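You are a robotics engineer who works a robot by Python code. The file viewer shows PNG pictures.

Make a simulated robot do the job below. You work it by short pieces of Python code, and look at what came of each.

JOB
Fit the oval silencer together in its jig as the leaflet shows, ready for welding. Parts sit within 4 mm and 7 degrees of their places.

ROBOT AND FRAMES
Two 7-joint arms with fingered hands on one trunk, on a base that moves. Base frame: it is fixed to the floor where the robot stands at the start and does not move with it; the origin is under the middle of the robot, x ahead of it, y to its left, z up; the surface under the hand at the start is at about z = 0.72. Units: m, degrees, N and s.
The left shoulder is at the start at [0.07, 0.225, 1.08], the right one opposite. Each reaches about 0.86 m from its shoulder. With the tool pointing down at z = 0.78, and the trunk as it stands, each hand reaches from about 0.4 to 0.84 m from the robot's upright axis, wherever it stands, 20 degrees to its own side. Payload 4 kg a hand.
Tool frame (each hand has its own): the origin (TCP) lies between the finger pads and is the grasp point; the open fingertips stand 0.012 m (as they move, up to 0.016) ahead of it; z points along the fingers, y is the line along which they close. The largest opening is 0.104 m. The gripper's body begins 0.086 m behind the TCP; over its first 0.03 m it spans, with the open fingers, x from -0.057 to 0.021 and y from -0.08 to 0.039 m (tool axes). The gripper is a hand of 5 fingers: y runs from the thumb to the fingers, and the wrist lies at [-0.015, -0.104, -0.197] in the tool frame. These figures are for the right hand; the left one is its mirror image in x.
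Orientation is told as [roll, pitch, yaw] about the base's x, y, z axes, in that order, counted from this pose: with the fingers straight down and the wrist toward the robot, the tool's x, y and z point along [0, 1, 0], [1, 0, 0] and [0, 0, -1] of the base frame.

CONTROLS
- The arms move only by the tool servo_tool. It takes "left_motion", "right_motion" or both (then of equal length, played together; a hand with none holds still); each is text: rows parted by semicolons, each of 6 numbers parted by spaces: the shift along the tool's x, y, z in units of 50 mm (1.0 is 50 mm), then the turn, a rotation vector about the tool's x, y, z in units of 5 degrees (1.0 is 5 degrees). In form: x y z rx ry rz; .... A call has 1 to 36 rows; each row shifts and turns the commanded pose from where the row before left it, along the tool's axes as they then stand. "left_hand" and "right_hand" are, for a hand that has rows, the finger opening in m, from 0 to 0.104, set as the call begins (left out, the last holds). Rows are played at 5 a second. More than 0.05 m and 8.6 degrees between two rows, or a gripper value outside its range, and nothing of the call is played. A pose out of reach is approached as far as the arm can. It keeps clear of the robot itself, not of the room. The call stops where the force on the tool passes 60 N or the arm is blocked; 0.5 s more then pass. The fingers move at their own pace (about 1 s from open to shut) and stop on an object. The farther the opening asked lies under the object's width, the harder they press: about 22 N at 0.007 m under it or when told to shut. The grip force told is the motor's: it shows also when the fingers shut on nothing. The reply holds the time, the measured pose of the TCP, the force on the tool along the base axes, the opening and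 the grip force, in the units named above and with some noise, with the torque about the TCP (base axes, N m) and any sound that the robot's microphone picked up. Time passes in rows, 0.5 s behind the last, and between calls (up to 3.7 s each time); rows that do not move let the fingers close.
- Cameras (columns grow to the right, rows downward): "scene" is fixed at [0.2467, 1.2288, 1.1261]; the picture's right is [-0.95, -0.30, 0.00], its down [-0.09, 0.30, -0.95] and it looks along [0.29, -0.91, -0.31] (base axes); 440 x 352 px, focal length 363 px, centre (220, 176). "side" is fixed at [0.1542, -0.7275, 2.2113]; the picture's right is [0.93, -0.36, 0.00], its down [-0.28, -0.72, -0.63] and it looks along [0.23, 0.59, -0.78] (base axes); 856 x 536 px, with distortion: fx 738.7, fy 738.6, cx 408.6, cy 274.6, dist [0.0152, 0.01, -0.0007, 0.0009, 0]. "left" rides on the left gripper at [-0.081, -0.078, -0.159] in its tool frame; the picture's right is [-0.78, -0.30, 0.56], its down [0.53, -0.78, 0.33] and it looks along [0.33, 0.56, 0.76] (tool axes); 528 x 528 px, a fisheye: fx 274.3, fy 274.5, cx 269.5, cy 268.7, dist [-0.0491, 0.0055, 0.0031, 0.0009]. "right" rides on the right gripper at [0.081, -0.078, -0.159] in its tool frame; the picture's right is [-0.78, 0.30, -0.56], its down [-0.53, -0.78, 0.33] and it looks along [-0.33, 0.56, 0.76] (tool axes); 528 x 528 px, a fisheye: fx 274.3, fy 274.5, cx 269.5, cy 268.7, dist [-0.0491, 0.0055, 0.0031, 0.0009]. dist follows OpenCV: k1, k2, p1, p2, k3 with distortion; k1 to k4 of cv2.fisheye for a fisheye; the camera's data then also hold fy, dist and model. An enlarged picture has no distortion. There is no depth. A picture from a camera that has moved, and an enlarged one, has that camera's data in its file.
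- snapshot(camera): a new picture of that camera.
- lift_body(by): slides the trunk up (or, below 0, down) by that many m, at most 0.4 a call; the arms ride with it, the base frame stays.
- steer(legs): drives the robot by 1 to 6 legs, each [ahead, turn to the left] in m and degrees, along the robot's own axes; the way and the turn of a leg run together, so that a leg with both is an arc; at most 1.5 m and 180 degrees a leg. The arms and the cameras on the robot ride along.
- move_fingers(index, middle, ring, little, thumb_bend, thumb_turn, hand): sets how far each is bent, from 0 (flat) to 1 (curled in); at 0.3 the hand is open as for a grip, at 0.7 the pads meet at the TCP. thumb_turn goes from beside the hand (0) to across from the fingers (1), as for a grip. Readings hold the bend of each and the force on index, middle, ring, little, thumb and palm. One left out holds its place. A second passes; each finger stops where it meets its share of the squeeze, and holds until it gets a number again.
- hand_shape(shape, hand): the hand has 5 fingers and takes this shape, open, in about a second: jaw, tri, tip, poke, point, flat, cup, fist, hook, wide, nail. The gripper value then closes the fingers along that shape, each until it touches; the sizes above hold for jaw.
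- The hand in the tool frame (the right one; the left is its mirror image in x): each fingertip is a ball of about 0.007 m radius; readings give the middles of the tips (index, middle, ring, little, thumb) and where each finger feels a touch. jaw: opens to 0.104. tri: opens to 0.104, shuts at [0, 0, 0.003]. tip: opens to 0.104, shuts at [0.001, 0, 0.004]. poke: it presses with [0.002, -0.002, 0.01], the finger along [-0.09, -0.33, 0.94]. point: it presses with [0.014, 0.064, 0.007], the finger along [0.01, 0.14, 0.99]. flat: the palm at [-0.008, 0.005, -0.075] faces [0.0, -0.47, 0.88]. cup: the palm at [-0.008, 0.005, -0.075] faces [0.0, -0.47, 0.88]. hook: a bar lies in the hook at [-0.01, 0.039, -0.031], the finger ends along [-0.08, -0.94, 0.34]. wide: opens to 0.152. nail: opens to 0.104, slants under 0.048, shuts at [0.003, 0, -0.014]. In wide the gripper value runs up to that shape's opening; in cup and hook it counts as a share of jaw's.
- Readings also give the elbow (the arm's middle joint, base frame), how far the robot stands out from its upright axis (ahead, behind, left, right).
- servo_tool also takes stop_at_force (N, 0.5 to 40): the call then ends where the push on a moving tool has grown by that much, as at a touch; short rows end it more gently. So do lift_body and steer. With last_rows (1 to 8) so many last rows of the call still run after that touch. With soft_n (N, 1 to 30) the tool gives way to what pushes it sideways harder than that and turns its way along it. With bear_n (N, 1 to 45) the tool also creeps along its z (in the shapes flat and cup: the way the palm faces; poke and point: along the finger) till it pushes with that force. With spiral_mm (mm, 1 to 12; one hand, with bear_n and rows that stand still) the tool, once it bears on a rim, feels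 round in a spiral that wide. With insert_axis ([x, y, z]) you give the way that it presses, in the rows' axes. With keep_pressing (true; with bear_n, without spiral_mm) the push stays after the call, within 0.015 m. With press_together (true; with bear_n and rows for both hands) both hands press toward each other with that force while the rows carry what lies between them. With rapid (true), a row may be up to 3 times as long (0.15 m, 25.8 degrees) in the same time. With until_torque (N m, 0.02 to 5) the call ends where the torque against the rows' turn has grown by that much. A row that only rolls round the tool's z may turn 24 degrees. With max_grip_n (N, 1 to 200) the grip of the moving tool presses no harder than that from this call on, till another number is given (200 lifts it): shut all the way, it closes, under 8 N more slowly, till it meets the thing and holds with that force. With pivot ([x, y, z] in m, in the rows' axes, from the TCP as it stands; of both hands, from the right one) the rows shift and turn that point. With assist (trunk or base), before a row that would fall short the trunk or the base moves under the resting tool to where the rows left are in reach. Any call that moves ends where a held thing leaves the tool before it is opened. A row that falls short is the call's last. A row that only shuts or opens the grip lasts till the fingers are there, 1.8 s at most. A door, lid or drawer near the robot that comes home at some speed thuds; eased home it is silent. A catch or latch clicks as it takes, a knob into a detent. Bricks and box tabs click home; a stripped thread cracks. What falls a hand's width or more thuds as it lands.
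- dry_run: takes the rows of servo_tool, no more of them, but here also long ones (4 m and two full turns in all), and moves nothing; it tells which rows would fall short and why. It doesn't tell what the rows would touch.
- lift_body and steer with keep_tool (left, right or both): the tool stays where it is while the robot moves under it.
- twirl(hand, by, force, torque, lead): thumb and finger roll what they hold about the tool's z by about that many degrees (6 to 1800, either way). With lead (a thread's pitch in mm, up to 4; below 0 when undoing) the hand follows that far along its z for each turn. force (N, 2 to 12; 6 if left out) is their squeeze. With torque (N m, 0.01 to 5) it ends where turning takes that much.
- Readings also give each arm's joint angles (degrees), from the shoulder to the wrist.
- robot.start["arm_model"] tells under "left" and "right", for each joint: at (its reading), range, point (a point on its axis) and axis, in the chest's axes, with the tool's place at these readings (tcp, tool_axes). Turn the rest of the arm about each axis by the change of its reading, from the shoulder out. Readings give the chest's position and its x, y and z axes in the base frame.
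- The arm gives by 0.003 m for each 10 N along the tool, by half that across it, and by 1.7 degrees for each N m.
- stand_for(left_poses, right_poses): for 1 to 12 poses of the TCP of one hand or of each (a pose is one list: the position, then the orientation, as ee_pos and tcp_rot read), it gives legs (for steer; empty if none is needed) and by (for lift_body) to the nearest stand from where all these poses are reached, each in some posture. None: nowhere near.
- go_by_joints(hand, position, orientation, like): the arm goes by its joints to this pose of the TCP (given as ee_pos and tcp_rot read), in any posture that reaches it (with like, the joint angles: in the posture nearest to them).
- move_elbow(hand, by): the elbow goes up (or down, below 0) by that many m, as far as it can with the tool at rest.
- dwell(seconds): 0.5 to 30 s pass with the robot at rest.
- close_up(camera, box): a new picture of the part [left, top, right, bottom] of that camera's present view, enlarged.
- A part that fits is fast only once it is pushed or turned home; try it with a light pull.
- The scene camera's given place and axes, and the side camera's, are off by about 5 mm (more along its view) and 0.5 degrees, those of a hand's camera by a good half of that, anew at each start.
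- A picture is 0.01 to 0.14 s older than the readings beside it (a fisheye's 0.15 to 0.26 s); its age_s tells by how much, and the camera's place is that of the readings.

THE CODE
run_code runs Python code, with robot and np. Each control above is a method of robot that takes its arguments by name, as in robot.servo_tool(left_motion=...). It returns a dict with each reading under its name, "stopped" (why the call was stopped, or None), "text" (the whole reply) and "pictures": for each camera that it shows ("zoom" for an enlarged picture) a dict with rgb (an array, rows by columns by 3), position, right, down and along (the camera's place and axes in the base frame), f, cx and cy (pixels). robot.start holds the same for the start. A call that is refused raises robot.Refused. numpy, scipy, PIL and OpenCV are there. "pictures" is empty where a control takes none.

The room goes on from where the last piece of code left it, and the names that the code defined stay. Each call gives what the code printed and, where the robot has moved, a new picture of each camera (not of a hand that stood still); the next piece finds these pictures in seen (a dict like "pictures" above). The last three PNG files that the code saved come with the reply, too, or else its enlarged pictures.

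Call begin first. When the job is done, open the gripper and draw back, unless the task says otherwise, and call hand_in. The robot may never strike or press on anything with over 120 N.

Request:
begin()

```text
The code runs in /workdir/runs/start0.
clock: 0.0
left_ee_pos: [0.3818, 0.4805, 0.9966]
left_tcp_rot: [0.1, 0.0, 0.1]
left_ft_force: [0.6, -1.3, 0.7]
left_wrist_torque: [-0.04, -0.01, 0.01]
left_grip_width: 0.1035
left_grip_force: 0.1
left_shape: jaw
left_bend: [0.3, 0.3, 0.3, 0.3, 0.3, 0.97]
left_finger forces: [0.0, 0.0, 0.0, 0.0, 0.0, 0.0]
left_fingertips: [[-0.0061, 0.0583, 0.003], [0.0113, 0.0589, 0.004], [0.0275, 0.06, 0.0004], [0.0428, 0.058, -0.0195], [0.0009, -0.059, 0.0016]]
left_joint angles: [2.3, 63.7, 45.3, 119.0, 74.4, -106.5, 9.6]
left_elbow: [0.0896, 0.5274, 0.9476]
right_ee_pos: [0.5074, 0.0255, 1.0858]
right_tcp_rot: [0.0, 0.1, 0.0]
right_ft_force: [0.1, -0.2, -0.3]
right_wrist_torque: [0.04, -0.02, -0.03]
right_grip_width: 0.1036
right_grip_force: 0.0
right_shape: jaw
right_bend: [0.3, 0.3, 0.3, 0.3, 0.3, 0.97]
right_finger forces: [0.2, 0.0, 0.0, 0.0, 0.0, 0.1]
right_fingertips: [[0.0058, 0.0586, 0.0036], [-0.0111, 0.0588, 0.0045], [-0.0275, 0.0592, -0.0005], [-0.0432, 0.0568, -0.0192], [-0.0006, -0.0587, 0.0019]]
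right_joint angles: [108.1, 13.4, -74.2, 96.5, -107.5, 102.6, -101.5]
right_elbow: [0.3773, -0.2832, 1.1857]
trunk travel left (down, up): [-0.575, 0.365]
robot x, y, heading: [-0.0016, 0.0012, 0.0]
stands out: [0.584, 0.27, 0.594, 0.347]
chest position: [0.0005, -0.0, 1.0795]
chest axes: [[1.0, 0.0, -0.0002], [0.0, 1.0, -0.0002], [0.0002, 0.0002, 1.0]]
at 0 s; pictures: scene, right, left, side
```

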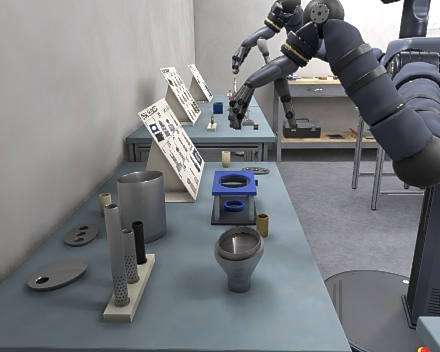

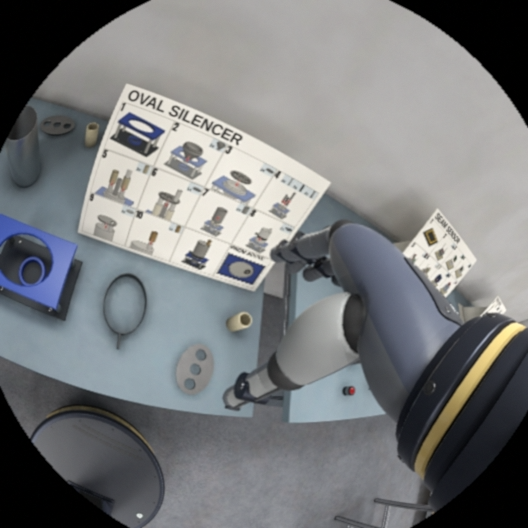

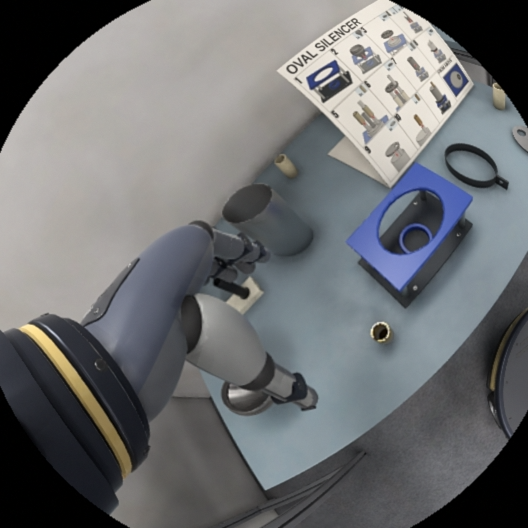

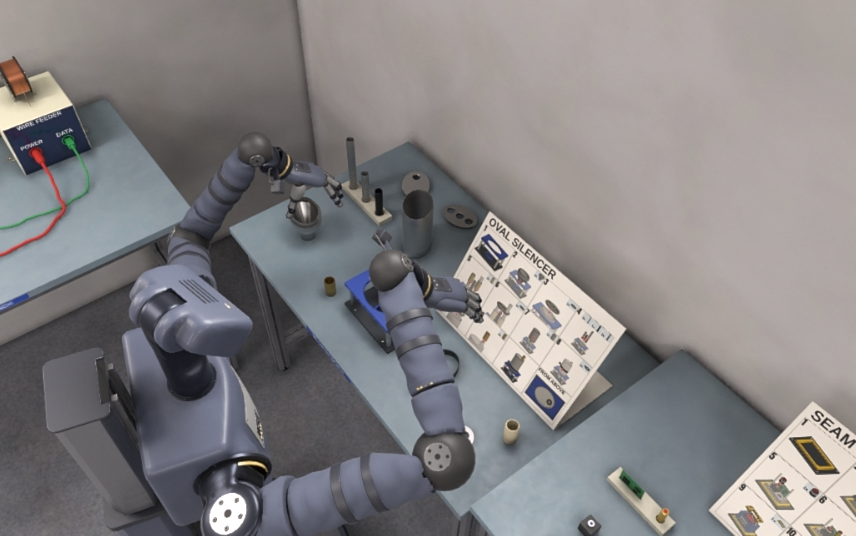

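```python
import time
print(robot.start.keys())
print(robot.start['arm_model'])
from PIL import Image
r=robot.close_up(camera='right',box=[70,70,340,340])
z=r['pictures']['zoom']; print(z['rgb'].shape,{k:v for k,v in z.items() if k!='rgb'})
print(r['text'])
```

```text
dict_keys(['stopped', 'text', 'clock', 'left_ee_pos', 'left_tcp_rot', 'left_ft_force', 'left_wrist_torque', 'left_grip_width', 'left_grip_force', 'left_shape', 'left_bend', 'left_finger forces', 'left_fingertips', 'left_joint angles', 'left_elbow', 'right_ee_pos', 'right_tcp_rot', 'right_ft_force', 'right_wrist_torque', 'right_grip_width', 'right_grip_force', 'right_shape', 'right_bend', 'right_finger forces', 'right_fingertips', 'right_joint angles', 'right_elbow', 'trunk travel left (down, up)', 'robot x, y, heading', 'stands out', 'chest position', 'chest axes', 'pictures', 'arm_model'])
{'left': {'at': [2.31, 63.74, 45.27, 119.03, 74.38, -106.52, 9.64], 'range': [[-66.0, 170.0], [-23.0, 147.0], [-147.0, 147.0], [2.0, 144.0], [-164.0, 164.0], [-115.0, 115.0], [-172.0, 172.0]], 'point': [[0.0698, 0.1548, 0.0001], [0.0698, 0.2248, 0.0001], [0.0716, 0.3136, -0.0436], [0.0893, 0.527, -0.1324], [0.1541, 0.5299, -0.0547], [0.2771, 0.496, 0.1131], [0.3102, 0.496, 0.0692]], 'axis': [[0.0, -1.0, -0.0002], [0.9992, 0.0, 0.0405], [-0.0179, -0.8969, 0.4419], [0.7354, -0.3112, -0.6019], [-0.5836, 0.1605, -0.796], [-0.1337, -0.9859, -0.1008], [-0.6019, 0.0, 0.7986]], 'slides': [False, False, False, False, False, False, False], 'tcp': [0.3816, 0.481, -0.0841], 'tool_axes': [[0.0, 1.0, 0.0], [1.0, 0.0, 0.0001], [0.0001, 0.0, -1.0]]}, 'right': {'at': [108.07, 13.44, -74.24, 96.45, -107.46, 102.63, -101.49], 'range': [[-66.0, 170.0], [-23.0, 147.0], [-147.0, 147.0], [2.0, 144.0], [-164.0, 164.0], [-115.0, 115.0], [-172.0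, 172.0]], 'point': [[0.0698, -0.1552, 0.0], [0.0698, -0.2252, 0.0], [0.1614, -0.2482, 0.0299], [0.3775, -0.2832, 0.1062], [0.3985, -0.1909, 0.1419], [0.4035, 0.0107, 0.2034], [0.4366, 0.0107, 0.1594]], 'axis': [[0.0, -1.0, -0.0002], [0.3103, 0.0002, -0.9506], [0.9246, -0.2325, 0.3018], [-0.3587, -0.2644, 0.8952], [0.0236, 0.9562, 0.2918], [-0.7826, 0.1993, -0.5898], [0.6019, 0.0002, -0.7986]], 'slides': [False, False, False, False, False, False, False], 'tcp': [0.508, 0.0257, 0.0061], 'tool_axes': [[-0.0001, 1.0, 0.0002], [1.0, 0.0001, 0.0001], [0.0001, 0.0002, -1.0]]}}
(528, 528, 3) {'position': array([0.4307, 0.1066, 1.2439]), 'right': array([ 0.2953, -0.7764,  0.5568]), 'down': array([-0.7773, -0.5341, -0.3326]), 'along': array([ 0.5556, -0.3345, -0.7612]), 'f': 322.2, 'cx': 419.1, 'cy': 417.3, 'age_s': 0.221}
1.17 times; it has an f, cx and cy of its own
at 0 s; pictures: 002_zoom.png
```

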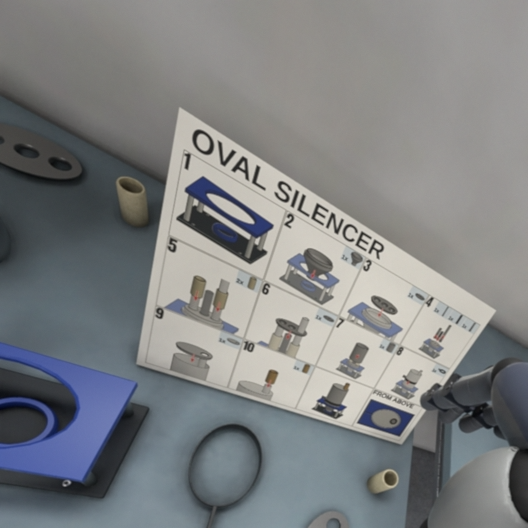

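```python
import cv2
def zoom(cam,box,name=None):
    r=robot.close_up(camera=cam,box=[int(b) for b in box])
    z=r['pictures']['zoom']
    if name: Image.fromarray(z['rgb']).save(name)
    return z
z=zoom('right',[100,95,190,185])
z=zoom('right',[160,120,250,210])
z=zoom('right',[230,150,320,240])
```

```text
at 0 s; pictures: 003_zoom.png, 004_zoom.png, 005_zoom.png
```

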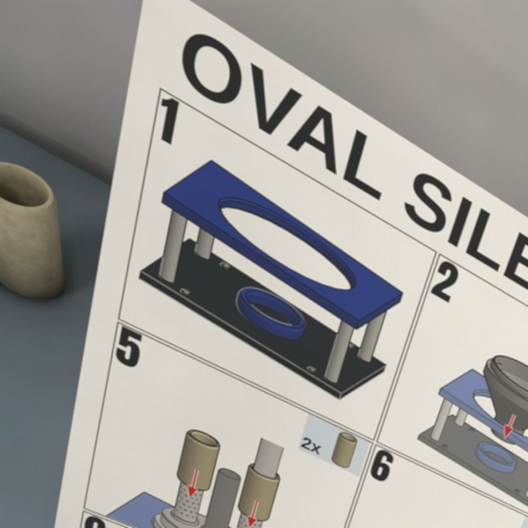

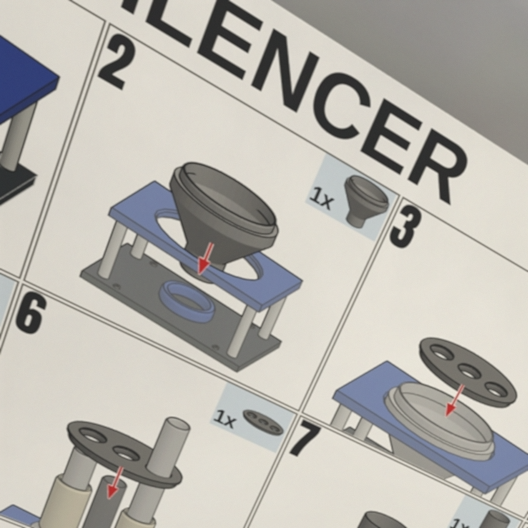

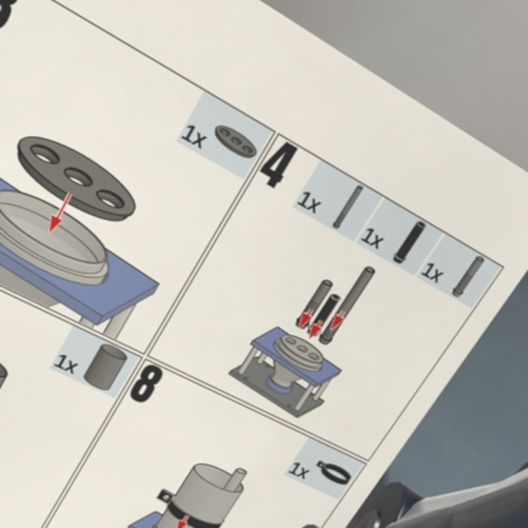

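```python
z=zoom('right',[80,155,170,245])
z=zoom('right',[140,180,230,270])
z=zoom('right',[200,205,290,295])
```

```text
at 0 s; pictures: 006_zoom.png, 007_zoom.png, 008_zoom.png
```

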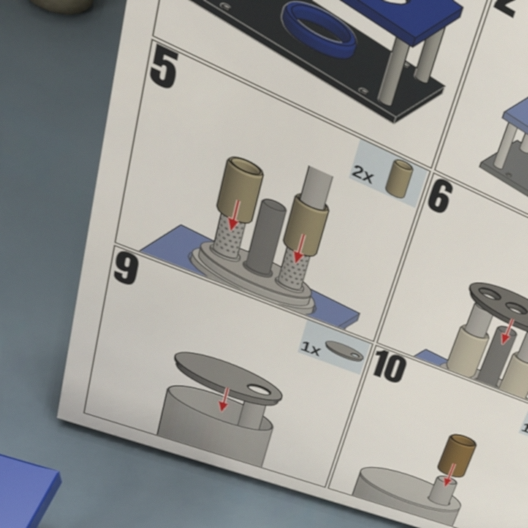

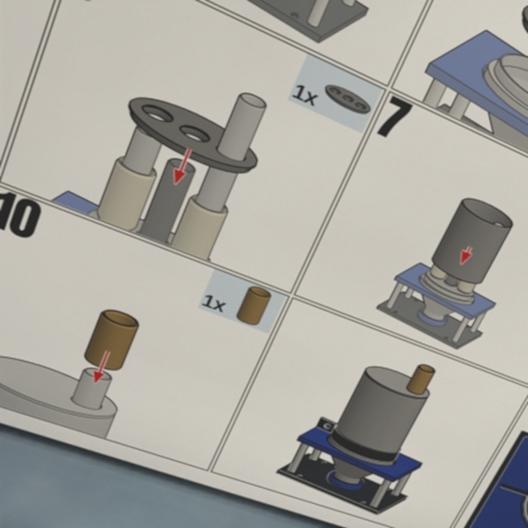

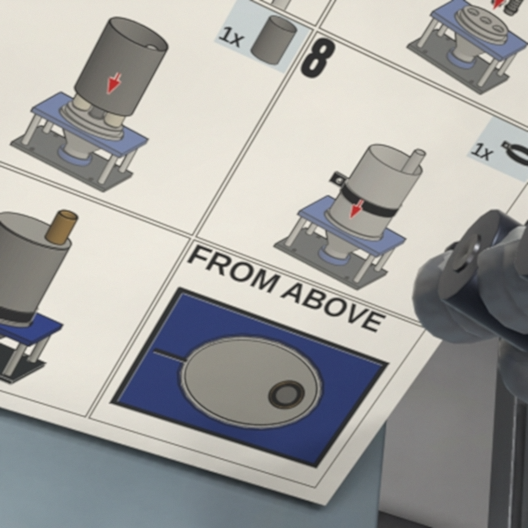

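```python
z=zoom('scene',[20,150,180,330])
z=zoom('scene',[180,140,300,300])
z=zoom('side',[270,120,490,300])
```

```text
at 0 s; pictures: 009_zoom.png, 010_zoom.png, 011_zoom.png
```

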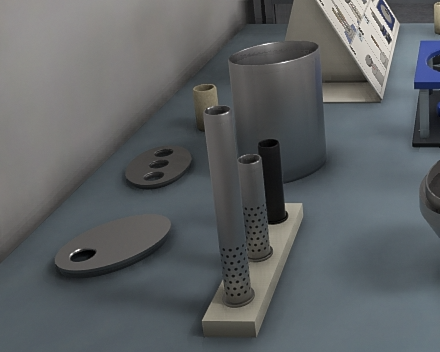

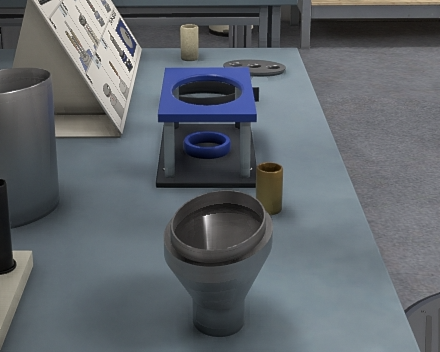

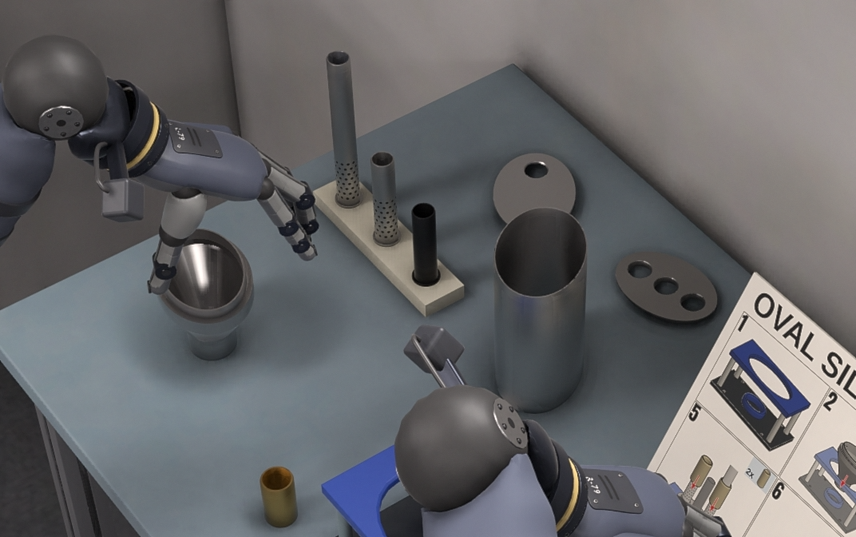

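```python
from scipy.spatial.transform import Rotation as Rot
from scipy.optimize import least_squares
import pickle
np.set_printoptions(precision=4,suppress=True,linewidth=160)
for c,p in robot.start['pictures'].items():
    print(c,{k:v for k,v in p.items() if k!='rgb'})
R0=np.array([[0,1,0],[1,0,0],[0,0,-1.]]).T
def Rm(rpy): return Rot.from_euler('xyz',rpy,degrees=True).as_matrix()@R0
def rpy_of(R): return Rot.from_matrix(R@R0.T).as_euler('xyz',degrees=True)
def camR(p): 
    M=np.array([p['right'],p['down'],p['along']],float)
    U,S,Vt=np.linalg.svd(M); return U@Vt
def proj(p,X):
    X=np.atleast_2d(np.array(X,float)); Xc=(X-np.array(p['position']))@camR(p).T
    K=np.array([[p['f'],0,p['cx']],[0,p.get('fy',p['f']),p['cy']],[0,0,1.]])
    if 'dist' in p and p['dist'] is not None:
        d=np.array(p['dist'],float)
        if len(d)==4:
            return cv2.fisheye.projectPoints(Xc.reshape(-1,1,3),np.zeros(3),np.zeros(3),K,d)[0].reshape(-1,2)
        return cv2.projectPoints(Xc,np.zeros(3),np.zeros(3),K,d)[0].reshape(-1,2)
    return (Xc[:,:2]/Xc[:,2:])*[K[0,0],K[1,1]]+[K[0,2],K[1,2]]
def rays(p,uv):
    uv=np.atleast_2d(np.array(uv,float))
    K=np.array([[p['f'],0,p['cx']],[0,p.get('fy',p['f']),p['cy']],[0,0,1.]])
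    if 'dist' in p and p['dist'] is not None:
        d=np.array(p['dist'],float)
        n=(cv2.fisheye.undistortPoints(uv.reshape(-1,1,2),K,d) if len(d)==4 else cv2.undistortPoints(uv.reshape(-1,1,2),K,d)).reshape(-1,2)
    else: n=(uv-[K[0,2],K[1,2]])/[K[0,0],K[1,1]]
    D=np.c_[n,np.ones(len(n))]@camR(p)
    return D/np.linalg.norm(D,axis=1,keepdims=True)
def onz(p,uv,z):
    D=rays(p,uv); o=np.array(p['position']); return o+D*((z-o[2])/D[:,2])[:,None]
def tri(obs):
    A=np.zeros((3,3));b=np.zeros(3);L=[]
    for p,uv in obs:
        d=rays(p,uv)[0];o=np.array(p['position']);M=np.eye(3)-np.outer(d,d);A+=M;b+=M@o;L.append((M,o))
    X=np.linalg.solve(A,b); return X,[round(float(np.linalg.norm(M@(X-o)))*1000,1) for M,o in L]
S0=robot.start['pictures']
zs1=zoom('scene',[20,150,180,330]); zs2=zoom('scene',[180,140,300,300]); zd1=zoom('side',[270,120,490,300])
print('long top',tri([(zs1,(217,110)),(zd1,(339,58))]))
print('short top',tri([(zs1,(250,158)),(zd1,(383,159))]))
print('black top',tri([(zs1,(268,143)),(zd1,(423,211))]))
print('shell top',tri([(zs1,(275,52)),(zd1,(541,251))]))
print('cap hole',tri([(zs1,(82,255)),(zd1,(536,169))]))
print('baffle mid',tri([(zs1,(159,164)),(zd1,(666,285))]))
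print('tip top',tri([(zs2,(269,167)),(zd1,(277,476))]))
print('cone top',tri([(zs2,(218,220)),(zd1,(207,270))]))
print('jig corner',tri([(zs2,(256,114)),(zd1,(323,486))]))
z=zoom('left',[330,140,520,330]); z=zoom('right',[90,250,280,420]);z=zoom('side',[330,260,550,460])
```

```text
scene {'position': array([0.2467, 1.2288, 1.1261]), 'right': array([-0.9537, -0.3007,  0.    ]), 'down': array([-0.094 ,  0.2981, -0.9499]), 'along': array([ 0.2856, -0.9059, -0.3125]), 'f': 363.1, 'cx': 220.0, 'cy': 176.0, 'age_s': 0.021}
right {'position': array([0.4307, 0.1066, 1.2439]), 'right': array([ 0.2953, -0.7764,  0.5568]), 'down': array([-0.7773, -0.5341, -0.3326]), 'along': array([ 0.5556, -0.3345, -0.7612]), 'f': 274.3, 'cx': 269.5, 'cy': 268.7, 'fy': 274.5, 'dist': array([-0.0491,  0.0055,  0.0031,  0.0009]), 'model': 'fisheye', 'age_s': 0.221}
left {'position': array([0.3037, 0.4002, 1.1548]), 'right': array([-0.2966, -0.7768, -0.5554]), 'down': array([-0.7775,  0.5342, -0.3318]), 'along': array([ 0.5544,  0.3334, -0.7625]), 'f': 274.3, 'cx': 269.5, 'cy': 268.7, 'fy': 274.5, 'dist': array([-0.0491,  0.0055,  0.0031,  0.0009]), 'model': 'fisheye', 'age_s': 0.207}
side {'position': array([ 0.1542, -0.7275,  2.2113]), 'right': array([ 0.9343, -0.3565,  0.    ]), 'down': array([-0.2763, -0.7241, -0.6319]), 'along': array([ 0.2253,  0.5904, -0.775 ]), 'f': 738.7, 'cx': 408.6, 'cy': 274.6, 'fy': 738.6, 'dist': array([ 0.0152,  0.01  , -0.0007,  0.0009,  0.    ]), 'model': 'radial', 'age_s': 0.029}
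long top (array([0.5634, 0.7746, 0.898 ]), [7.5, 7.5])
short top (array([0.5797, 0.7105, 0.8227]), [6.2, 6.2])
black top (array([0.5968, 0.6489, 0.8071]), [6.8, 6.8])
shell top (array([0.6592, 0.5175, 0.8573]), [6.2, 6.2])
cap hole (array([0.7489, 0.7571, 0.7133]), [6.5, 6.5])
baffle mid (array([0.8058, 0.5674, 0.7112]), [5.5, 5.5])
tip top (array([0.3871, 0.4341, 0.7606]), [3.4, 3.4])
cone top (array([0.3905, 0.6463, 0.8039]), [3.0, 3.0])
jig corner (array([0.4137, 0.3797, 0.7997]), [4.1, 4.1])
at 0 s; pictures: 015_zoom.png, 016_zoom.png, 017_zoom.png
```

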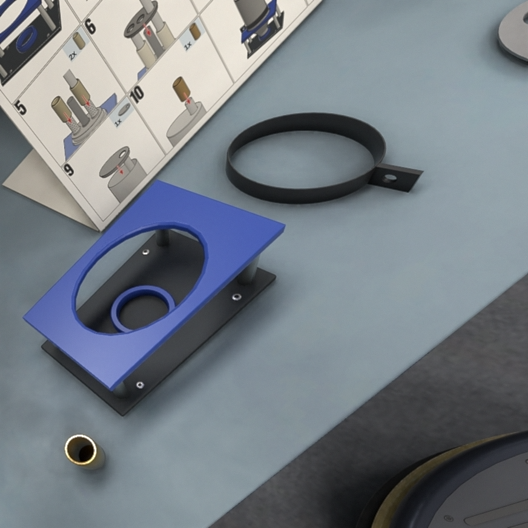

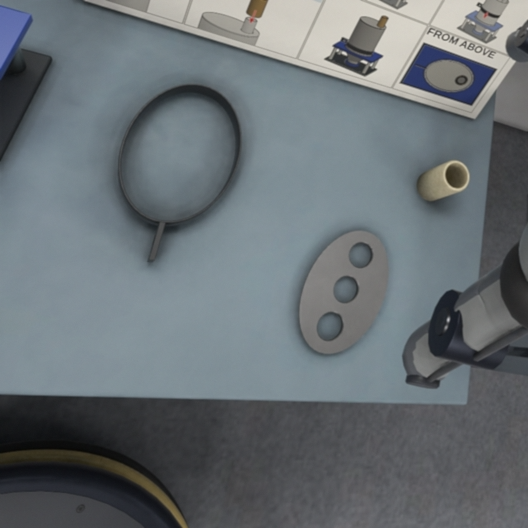

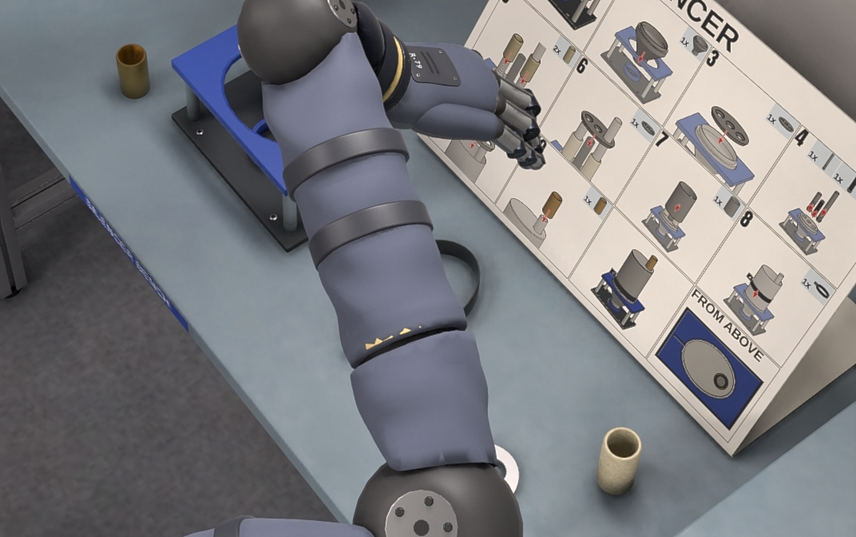

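```python
pr,pl=S0['right'],S0['left']
print('jig ring',tri([(pr,(31,270)),(pl,(415,238))]))
print('jig corner near right',tri([(pr,(54,305)),(pl,(472,196))]))
print('jig corner far right',tri([(pr,(78,244)),(pl,(415,164))]))
print('band tab',tri([(pr,(118,348)),(pl,(507,187))]))
print('sleeveB top',tri([(pr,(245,319)),(pl,(497,86))]))
print('sleeveA top',tri([(pr,(93,126)),(pl,(281,159))]))
print('leaflet TL',tri([(pr,(126,84)),(pl,(277,70))]))
print('leaflet BL',tri([(pr,(78,231)),(pl,(389,187))]))
print('leaflet BR',tri([(pr,(255,292)),(pl,(474,86))]))
print('leaflet TR',tri([(pr,(330,182)),(S0['side'],(627,329))]))
print('baffleB',onz(pr,(195,369),0.725))
print('band c',onz(pr,(125,304),0.73))
print('table corner',onz(pr,(253,417),0.72),onz(pl,(266,490),0.72))
print('table far',onz(S0['side'],[(408,142),(230,230),(471,505)],0.72))
r=robot.dwell(seconds=0.5); print(r['text'])
r=robot.snapshot(camera='left'); print(r.keys(), r['text'])
```

```text
jig ring (array([0.4896, 0.3233, 0.746 ]), [1.8, 1.8])
jig corner near right (array([0.4598, 0.2245, 0.8149]), [3.0, 3.0])
jig corner far right (array([0.5692, 0.2519, 0.8032]), [2.2, 2.2])
band tab (array([0.4697, 0.1017, 0.7255]), [1.8, 1.8])
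sleeveB top (array([ 0.6362, -0.0879,  0.7764]), [0.0, 0.0])
sleeveA top (array([0.8163, 0.4431, 0.779 ]), [3.2, 3.2])
leaflet TL (array([0.7569, 0.3345, 0.9838]), [1.0, 1.0])
leaflet BL (array([0.6166, 0.2961, 0.7255]), [1.6, 1.6])
leaflet BR (array([ 0.7366, -0.1143,  0.7116]), [2.0, 2.0])
leaflet TR (array([ 0.8846, -0.0708,  0.972 ]), [5.9, 5.9])
baffleB [[ 0.5088 -0.0491  0.725 ]]
band c [[0.5508 0.1293 0.73  ]]
table corner [[ 0.4622 -0.2113  0.72  ]] [[0.1897 0.7633 0.72  ]]
table far [[ 0.7719  0.8966  0.72  ]
 [ 0.1869  0.73    0.72  ]
 [ 0.4886 -0.2139  0.72  ]]
clock: 0.5
left_ee_pos: [0.3818, 0.4806, 0.9967]
left_tcp_rot: [0.1, 0.0, 0.1]
left_ft_force: [0.1, 0.2, -0.5]
left_mean force: [0.01, 0.2, -0.01]
left_wrist_torque: [-0.01, 0.03, 0.01]
left_grip_width: 0.1035
left_grip_force: 0.0
left_shape: jaw
left_bend: [0.3, 0.3, 0.3, 0.3, 0.3, 0.97]
left_finger forces: [0.1, 0.0, 0.0, 0.1, 0.1, 0.0]
left_fingertips: [[-0.0061, 0.0583, 0.003], [0.0113, 0.0589, 0.004], [0.0275, 0.06, 0.0004], [0.0428, 0.058, -0.0195], [0.0009, -0.059, 0.0016]]
left_joint angles: [2.3, 63.7, 45.3, 119.0, 74.4, -106.5, 9.6]
left_elbow: [0.0896, 0.5274, 0.9476]
right_ee_pos: [0.5073, 0.0256, 1.0859]
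right_tcp_rot: [0.0, 0.1, 0.0]
right_ft_force: [0.3, -0.5, -0.5]
right_mean force: [-0.18, -0.23, 0.21]
right_wrist_torque: [0.0, 0.01, 0.07]
right_grip_width: 0.1036
right_grip_force: 0.2
right_shape: jaw
right_bend: [0.3, 0.3, 0.3, 0.3, 0.3, 0.97]
right_finger forces: [0.0, 0.0, 0.0, 0.1, 0.0, 0.1]
right_fingertips: [[0.0058, 0.0586, 0.0036], [-0.0111, 0.0588, 0.0045], [-0.0275, 0.0592, -0.0005], [-0.0432, 0.0568, -0.0192], [-0.0006, -0.0587, 0.0019]]
right_joint angles: [108.1, 13.4, -74.2, 96.5, -107.5, 102.6, -101.5]
right_elbow: [0.3773, -0.2832, 1.1857]
trunk travel left (down, up): [-0.575, 0.365]
robot x, y, heading: [-0.0016, 0.0012, 0.0]
stands out: [0.584, 0.27, 0.594, 0.347]
chest position: [0.0004, -0.0, 1.0795]
chest axes: [[1.0, 0.0, -0.0001], [0.0, 1.0, -0.0002], [0.0001, 0.0002, 1.0]]
dict_keys(['stopped', 'text', 'taken', 'pictures']) taken
at 1 s; pictures: scene, side
```

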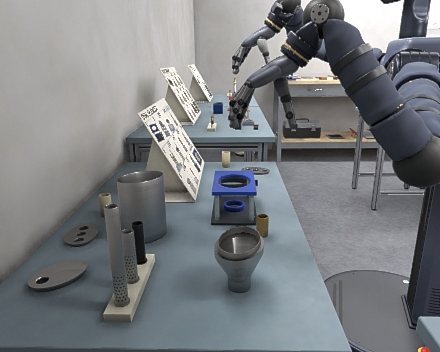

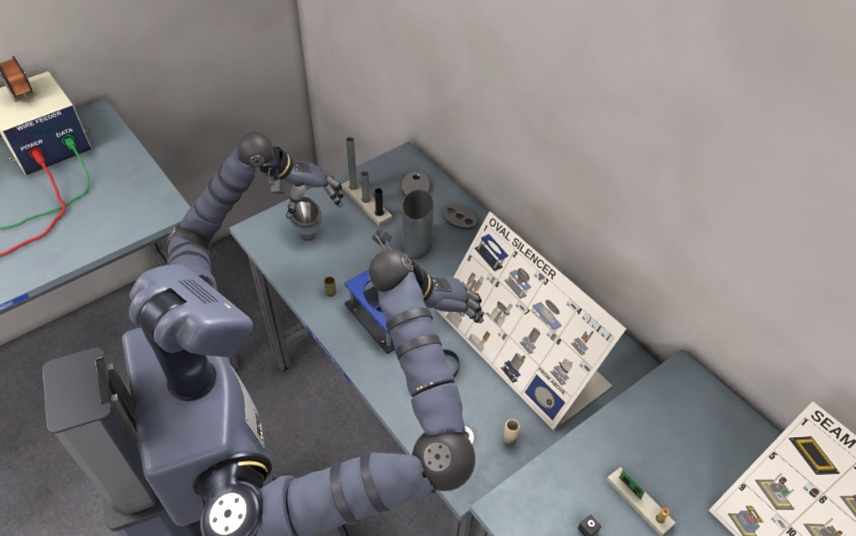

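```python
AM=robot.start['arm_model']
def fk(hand,q):
    m=AM[hand]; T=np.eye(4); pts=[]
    for i in range(7):
        a=np.array(m['axis'][i]);a=a/np.linalg.norm(a);p=np.array(m['point'][i])
        pts.append(T[:3,:3]@p+T[:3,3])
        R=Rot.from_rotvec(a*np.radians(q[i]-m['at'][i])).as_matrix()
        Ti=np.eye(4);Ti[:3,:3]=R;Ti[:3,3]=p-R@p;T=T@Ti
    return T[:3,:3]@np.array(m['tcp'])+T[:3,3], T[:3,:3]@np.array(m['tool_axes']).T, np.array(pts)
for h in ['left','right']:
    p,R,pts=fk(h,AM[h]['at']); print(h,np.linalg.norm(pts[3]-pts[1]),np.linalg.norm(pts[5]-pts[3]),R.T@(pts[5]-p))
print(onz(S0['side'],[(187,225),(108,98),(0,305)],0.72))
z=zoom('side',[200,200,480,536]); z=zoom('scene',[280,200,440,352]); z=zoom('left',[200,330,528,528])
```

```text
left 0.3305470314493839 0.31064463620027305 [ 0.015  -0.1045 -0.1972]
right 0.3306383674046314 0.3106461813703816 [-0.015  -0.1045 -0.1973]
[[ 0.0804  0.7905  0.72  ]
 [-0.0559  1.4393  0.72  ]
 [-0.4058  0.6818  0.72  ]]
at 1 s; pictures: 021_zoom.png, 022_zoom.png, 023_zoom.png
```

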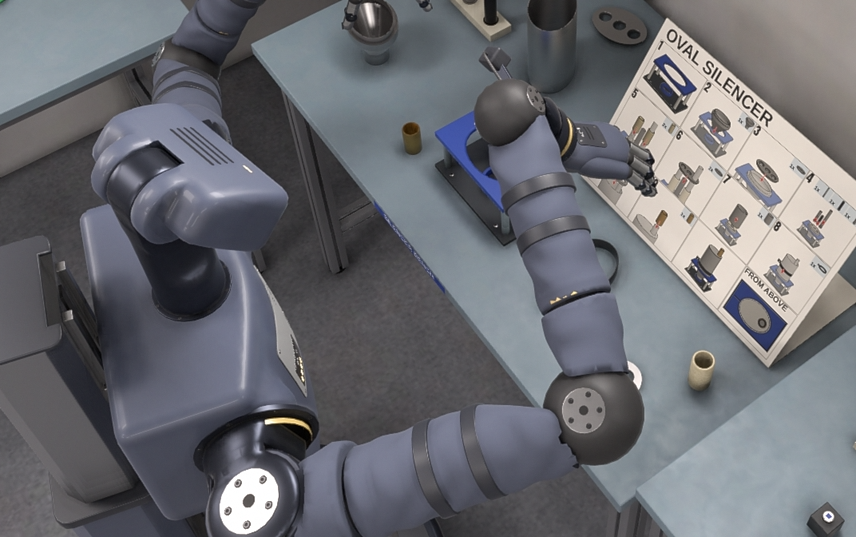

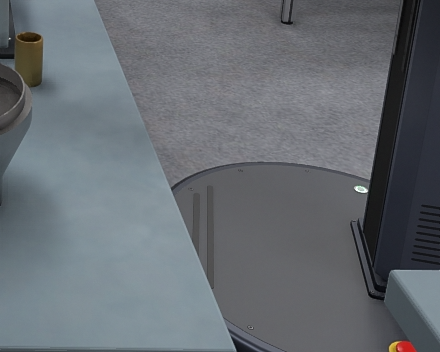

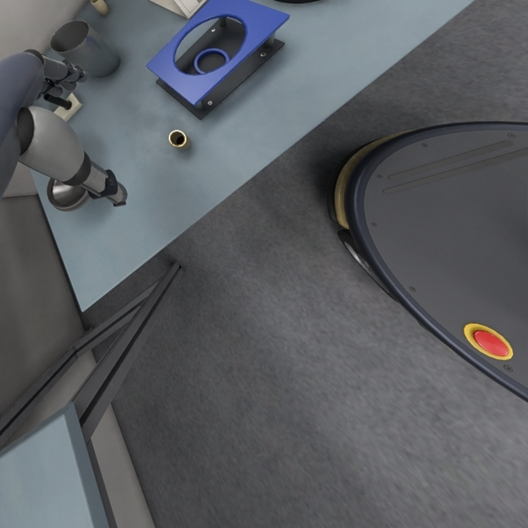

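```python
def brief(r,hands=('left','right')):
    print('t',r.get('clock'),'stopped:',r.get('stopped'))
    for h in hands:
        if h+'_ee_pos' in r:
            print(' ',h,'p',r[h+'_ee_pos'],'rpy',r[h+'_tcp_rot'],'F',r[h+'_ft_force'],'mF',r.get(h+'_mean force'),'w',r[h+'_grip_width'],'g',r[h+'_grip_force'],'ff',r[h+'_finger forces'])
            print('     q',r[h+'_joint angles'],'el',r[h+'_elbow'])
    print('  base',r.get('robot x, y, heading'),'chest',r.get('chest position'))
r=robot.lift_body(by=0.1); brief(r)
r=robot.steer(legs=[[0,81.6],[0.2416,0],[0,-65.9]]); print(r['text'])
```

```text
t 2.3 stopped: None
  left p [0.3826, 0.4817, 1.0948] rpy [0.0, 0.0, 0.1] F [-0.2, 0.0, -0.3] mF None w 0.1035 g 0.1 ff [0.0, 0.0, 0.0, 0.1, 0.0, 0.0]
     q [2.4, 63.8, 45.2, 118.9, 74.4, -106.5, 9.7] el [0.0889, 0.5283, 1.0464]
  right p [0.508, 0.0254, 1.1854] rpy [0.0, 0.1, 0.0] F [-0.4, -0.2, 0.1] mF None w 0.1036 g 0.1 ff [0.1, 0.0, 0.0, 0.0, 0.0, 0.0]
     q [108.0, 13.5, -74.2, 96.5, -107.5, 102.7, -101.5] el [0.3759, -0.2842, 1.2861]
  base [-0.0016, 0.0012, 0.0] chest [0.0001, 0.0012, 1.1789]
clock: 10.7
left_ee_pos: [0.2754, 0.8047, 1.0951]
left_tcp_rot: [0.0, -0.1, 15.3]
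left_ft_force: [0.4, 0.2, -0.3]
left_wrist_torque: [0.03, -0.01, 0.02]
left_grip_width: 0.1037
left_grip_force: 0.0
left_shape: jaw
left_bend: [0.3, 0.3, 0.3, 0.3, 0.3, 0.97]
left_finger forces: [0.0, 0.0, 0.0, 0.0, 0.1, 0.0]
left_fingertips: [[-0.0061, 0.0583, 0.003], [0.0113, 0.0589, 0.004], [0.0275, 0.06, 0.0004], [0.0428, 0.058, -0.0195], [0.0009, -0.059, 0.0016]]
left_joint angles: [2.4, 63.8, 45.3, 119.0, 74.5, -106.6, 9.7]
left_elbow: [-0.02, 0.7716, 1.0453]
right_ee_pos: [0.5186, 0.3998, 1.1861]
right_tcp_rot: [0.0, 0.1, 15.5]
right_ft_force: [1.4, 0.1, -0.8]
right_wrist_torque: [0.0, 0.0, -0.01]
right_grip_width: 0.1036
right_grip_force: 0.1
right_shape: jaw
right_bend: [0.3, 0.3, 0.3, 0.3, 0.3, 0.97]
right_finger forces: [0.0, 0.0, 0.0, 0.1, 0.0, 0.1]
right_fingertips: [[0.0058, 0.0586, 0.0036], [-0.0111, 0.0588, 0.0045], [-0.0275, 0.0592, -0.0005], [-0.0432, 0.0568, -0.0192], [-0.0006, -0.0587, 0.0019]]
right_joint angles: [108.1, 13.4, -74.2, 96.4, -107.4, 102.7, -101.6]
right_elbow: [0.473, 0.0683, 1.282]
trunk travel left (down, up): [-0.674, 0.266]
robot x, y, heading: [0.0354, 0.2428, 15.2]
stands out: [0.584, 0.27, 0.594, 0.346]
chest position: [0.0359, 0.2391, 1.1788]
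chest axes: [[0.964, 0.266, -0.0001], [-0.266, 0.964, -0.0002], [0.0001, 0.0003, 1.0]]
at 11 s; pictures: scene, right, left, side
```

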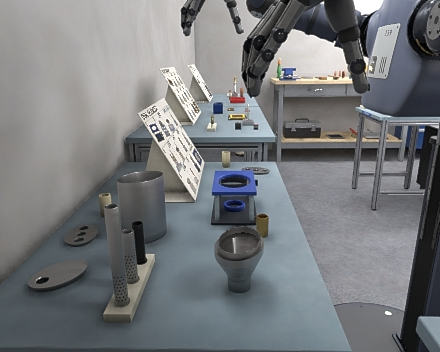

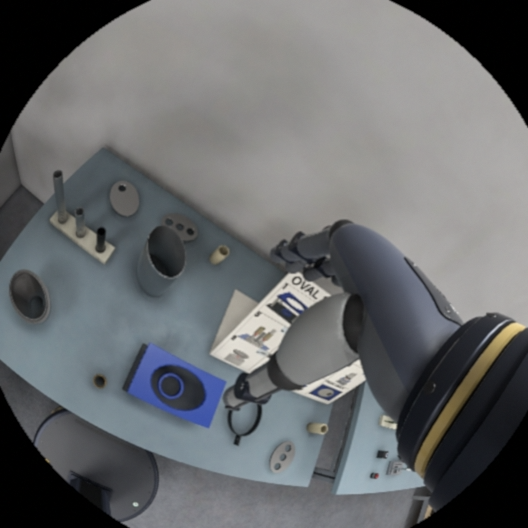

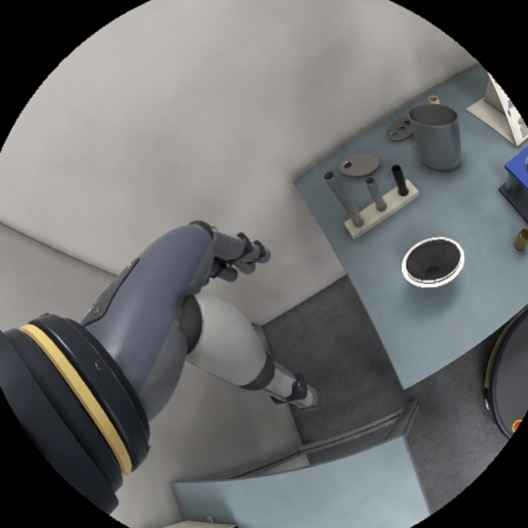

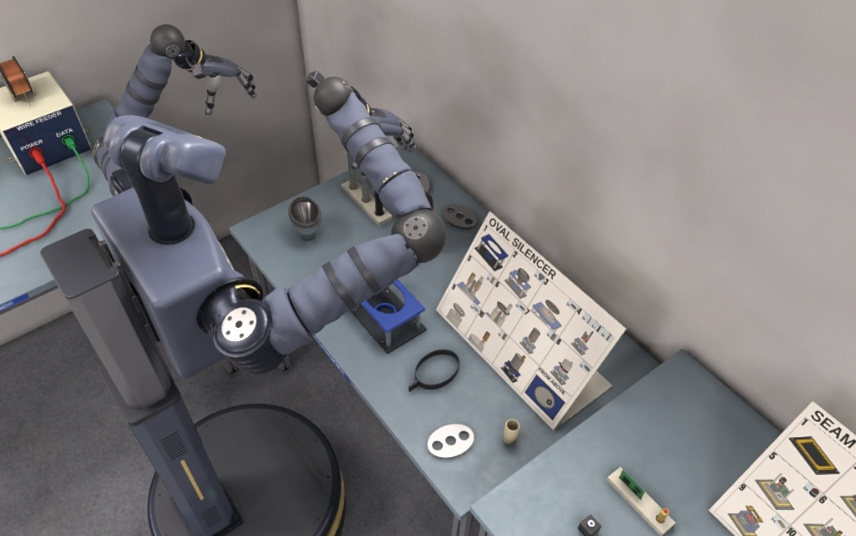

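```python
YB=15.5
B=Rot.from_euler('z',YB,degrees=True).as_matrix()
def W(u,v=None,z=None):
    a=np.array(u if v is None else [u,v,z],float); return a@B.T
def U(p): return np.array(p,float)@B
def Rb(roll=0,pitch=0,yaw=0): return B@Rm([roll,pitch,yaw])
def rpyb(R): return rpy_of(B.T@R)
ST={'r':r}
def upd(r):
    if 'left_ee_pos' in r: ST['r']=r
    return r
def pose(h,r=None):
    r=r or ST['r']; return np.array(r[h+'_ee_pos'],float),Rm(r[h+'_tcp_rot'])
def path_rows(p0,Ra,p1,Rc,n,ease=True):
    rv=Rot.from_matrix(Ra.T@Rc).as_rotvec(); rows=[]; t=np.linspace(0,1,n+1)
    s=(0.5*t+0.5*(0.5-0.5*np.cos(np.pi*t))) if (ease and n>3) else t
    for i in range(n):
        Ri=Ra@Rot.from_rotvec(rv*s[i]).as_matrix()
        rows.append(np.r_[Ri.T@((p1-p0)*(s[i+1]-s[i]))/0.05,np.degrees(rv*(s[i+1]-s[i]))/5])
    return rows
def txt(rows): return '; '.join(' '.join('%.5f'%x for x in r_) for r_ in rows)
def nrows(p0,Ra,p1,Rc,step,rstep):
    return max(1,int(np.ceil(np.linalg.norm(p1-p0)/step)),int(np.ceil(np.degrees(Rot.from_matrix(Ra.T@Rc).magnitude())/rstep)))
def show(r=None,hands=('left','right')):
    r=r or ST['r']
    print('t',r.get('clock'),'stopped:',r.get('stopped'))
    for h in hands:
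        p,R=pose(h,r)
        print(' ',h,'uvz',U(p),'rpy',np.round(rpyb(R),1),'F',np.round(U(r.get(h+'_mean force',r[h+'_ft_force'])),1),'T',np.round(U(r[h+'_wrist_torque']),2),'w',r[h+'_grip_width'],'g',r[h+'_grip_force'],'ff',r[h+'_finger forces'])
        print('     q',r[h+'_joint angles'],'el',np.round(U(r[h+'_elbow']),3))
def extra(r):
    L=[l for l in r['text'].split('\n') if not (l.startswith('left_') or l.startswith('right_') or l.split(':')[0] in('clock','trunk travel left (down, up)','robot x, y, heading','stands out','chest position','chest axes') or l.startswith('at '))]
    if L: print('   >>',' | '.join(L))
def go(h,uvz=None,R=None,step=0.03,rstep=6,grip=None,check=True,quiet=False,hold=0,**kw):
    p0,Ra=pose(h); p1=p0 if uvz is None else W(uvz); Rc=Ra if R is None else R
    n=nrows(p0,Ra,p1,Rc,step,rstep); rows=path_rows(p0,Ra,p1,Rc,n)+[np.zeros(6)]*hold
    if check:
        d=robot.dry_run(**{h+'_motion':txt(path_rows(p0,Ra,p1,Rc,min(n,36)))})
        ST['dry']=d
        if check=='print': print(d['text'])
        elif not dry_ok(d): raise RuntimeError('dry run: '+d['text'])
    for i in range(0,len(rows),36):
        a={h+'_motion':txt(rows[i:i+36])}
        if grip is not None: a[h+'_hand']=grip
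        r=upd(robot.servo_tool(**a,**kw)); extra(r)
        if r['stopped']: break
    if not quiet: show(r,(h,))
    return r
p0,Ra=pose('right'); print(U(p0))
d=robot.dry_run(right_motion=txt(path_rows(p0,Ra,W(0.6,-0.08,1.12),Rb(),12))); print(d)
d=robot.dry_run(right_motion=txt(path_rows(p0,Ra,W(1.0,-0.08,1.12),Rb(),12))); print(d)
```

```text
[0.6066 0.2467 1.1861]
{'stopped': None, 'text': 'every row is in reach\nright fingertips at the last pose, as now bent (base frame): [[0.653, 0.104, 1.117], [0.659, 0.088, 1.116], [0.663, 0.071, 1.12], [0.665, 0.056, 1.139], [0.542, 0.067, 1.118]]', 'every row is in reach': '', 'right fingertips at the last pose, as now bent (base frame)': [[0.653, 0.104, 1.117], [0.659, 0.088, 1.116], [0.663, 0.071, 1.12], [0.665, 0.056, 1.139], [0.542, 0.067, 1.118]], 'pictures': {}}
{'stopped': None, 'text': 'right hand would fall short: row 9, 10, 11, 12 (row 9: joint 7 at its end (1 is at the shoulder); short by 0.036 m and 0.0 degrees; no clear posture reaches the last pose from here; it does with the base 0.2 m ahead and 0.0 to the left; with assist the robot looks for a place from which the rows are in reach)\nright fingertips at the last pose, as now bent (base frame): [[1.038, 0.21, 1.118], [1.044, 0.194, 1.117], [1.048, 0.178, 1.121], [1.051, 0.163, 1.14], [0.927, 0.173, 1.118]]', 'right hand would fall short': 'row 9, 10, 11, 12 (row 9: joint 7 at its end (1 is at the shoulder); short by 0.036 m and 0.0 degrees; no clear posture reaches the last pose from here; it does with the base 0.2 m ahead and 0.0 to the left; with assist the robot looks for a place from which the rows are in reach)', 'right fingertips at the last pose, as now bent (base frame)': [[1.038, 0.21, 1.118], [1.044, 0.194, 1.117], [1.048, 0.178, 1.121], [1.051, 0.163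, 1.14], [0.927, 0.173, 1.118]], 'pictures': {}}
at 11 s; pictures: scene, side
```

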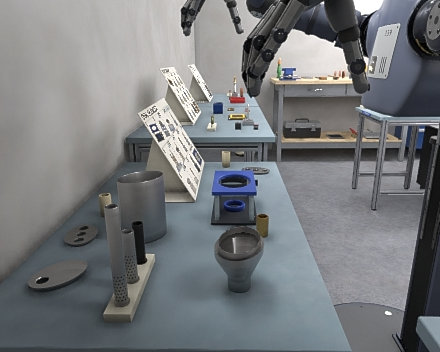

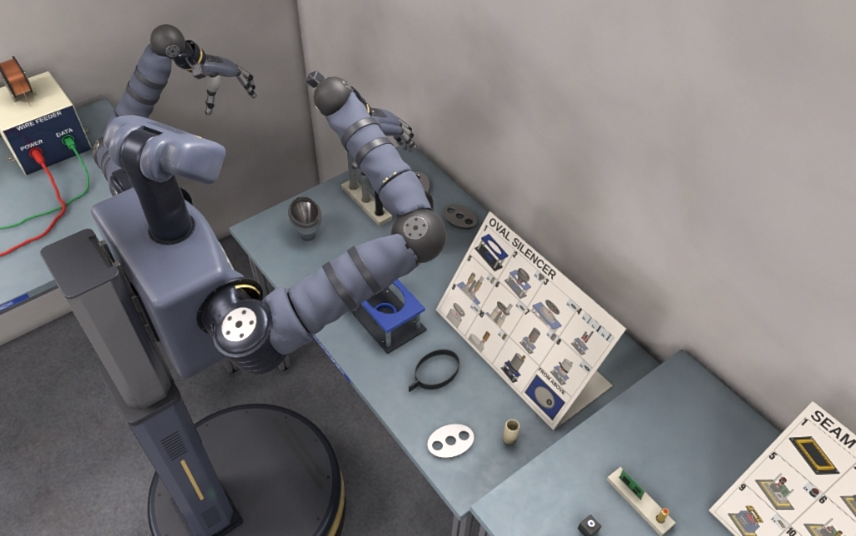

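```python
def dry_ok(d): return d['text'].startswith('every row is in reach')
def snap(cam): return robot.snapshot(camera=cam)['pictures'][cam]
def look(cam,uvz,half,name=None,p=None):
    p=p or snap(cam); X=W(uvz); c=proj(p,X)[0]; d=np.linalg.norm(X-p['position'])
    H,Wd=p['rgb'].shape[:2]
    s=max(half/d*p['f'],H/12.); sx=s*Wd/H
    box=[max(0,c[0]-sx),max(0,c[1]-s),min(Wd,c[0]+sx),min(H,c[1]+s)]
    z=zoom(cam,np.round(box),name); z=dict(z); z['cam']=cam; z['R']=ST['r']
    return z
r=go('right',(0.56,-0.2,1.02),Rb(0,-15,0),hold=2)
print(U(pose('right')[0])-[0.56,-0.2,1.02])
```

```text
>> right joints allow a turn about the tool's z of: [330.0, -10.0]
t 14.3 stopped: None
  right uvz [ 0.5581 -0.2007  1.0188] rpy [ -0.  -15.    0.1] F [ 0.1 -0.3  0.4] T [0.   0.   0.01] w 0.104 g 0.1 ff [0.0, 0.1, 0.0, 0.1, 0.0, 0.0]
     q [82.7, 102.0, -82.6, 127.4, -117.7, 44.1, -141.9] el [ 0.12  -0.332  1.188]
[-0.0019 -0.0007 -0.0012]
at 14 s; pictures: scene, right, side
```

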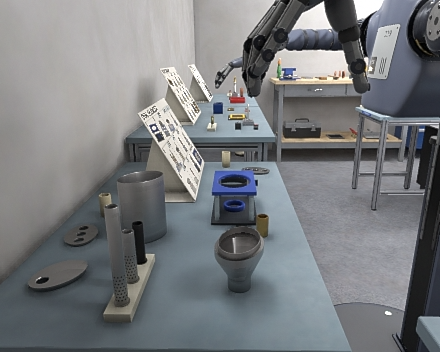

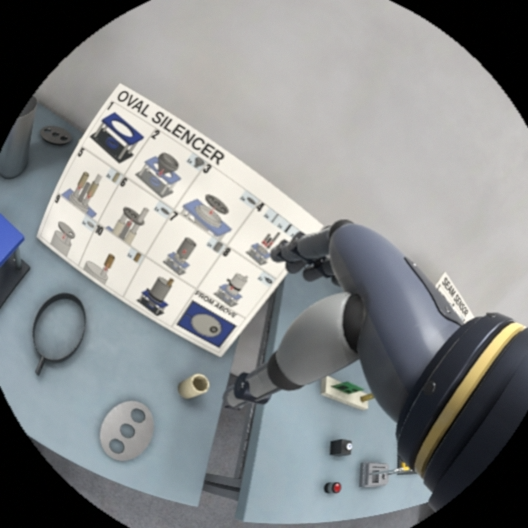

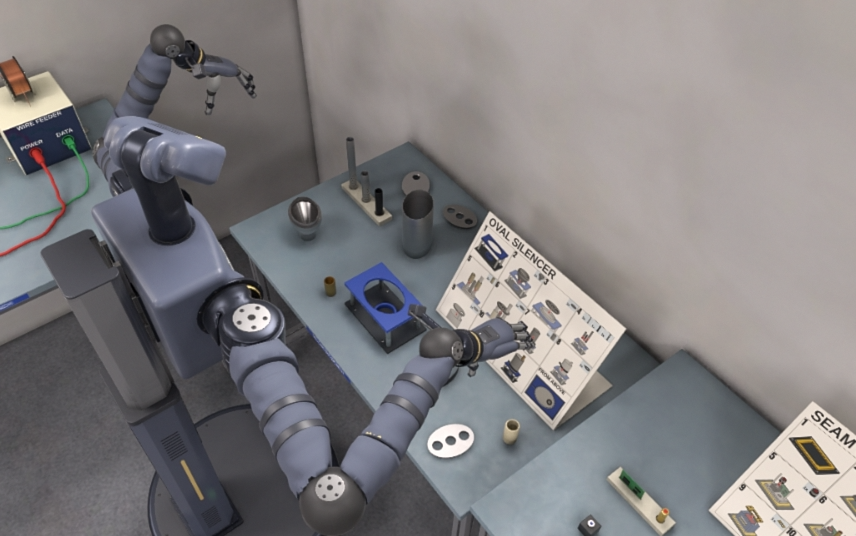

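```python
LO=np.array([0.7569,0.3345,0.9838]); ex=W(0,-1,0); ey=np.array([0.6166,0.2961,0.7255])-LO; ey-=ex*(ey@ex); ey/=np.linalg.norm(ey)
def rectify(p,O,ex,ey,x0,x1,y0,y1,res):
    xs=np.arange(x0,x1,res);ys=np.arange(y0,y1,res);Xg,Yg=np.meshgrid(xs,ys)
    P=O+Xg.reshape(-1,1)*ex+Yg.reshape(-1,1)*ey
    uv=proj(p,P).astype(np.float32).reshape(len(ys),len(xs),2)
    im=cv2.remap(np.ascontiguousarray(p['rgb']),uv[...,0],uv[...,1],cv2.INTER_CUBIC)
    H,Wd=p['rgb'].shape[:2]
    m=(uv[...,0]>1)&(uv[...,0]<Wd-2)&(uv[...,1]>1)&(uv[...,1]<H-2)
    return im,m
r=go('right',(0.56,-0.29,0.98),Rb(0,-20,0),hold=2)
p=snap('right')
mos=None
for i in range(4):
  for j in range(3):
    c=LO+ex*(0.06+0.1*i)+ey*(0.085+0.083*j)
    z=look('right',U(c),0.062,p=p)
    im,m=rectify(z,LO,ex,ey,-0.01,0.435,-0.01,0.31,0.00025)
    if mos is None: mos=np.zeros_like(im); best=np.full(m.shape,9.)
    Yg,Xg=np.mgrid[:m.shape[0],:m.shape[1]]*0.00025-0.01
    d=np.where(m,np.hypot(Xg-(0.06+0.1*i),Yg-(0.085+0.083*j)),10); k=d<best; mos[k]=im[k]; best[k]=d[k]
Image.fromarray(mos).save('leaf.png'); print(mos.shape)
```

```text
>> right joints allow a turn about the tool's z of: [0.0, 0.0]
t 15.7 stopped: None
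  right uvz [ 0.5606 -0.2888  0.9815] rpy [  0.3 -20.2  -0.3] F [0.4 0.  0.2] T [ 0.02 -0.04  0.01] w 0.104 g 0.0 ff [0.0, 0.0, 0.0, 0.0, 0.1, 0.0]
     q [79.6, 106.9, -91.3, 114.5, -109.4, 22.5, -159.3] el [ 0.092 -0.326  1.192]
(1280, 1780, 3)
at 16 s; pictures: scene, right, side, leaf.png
```

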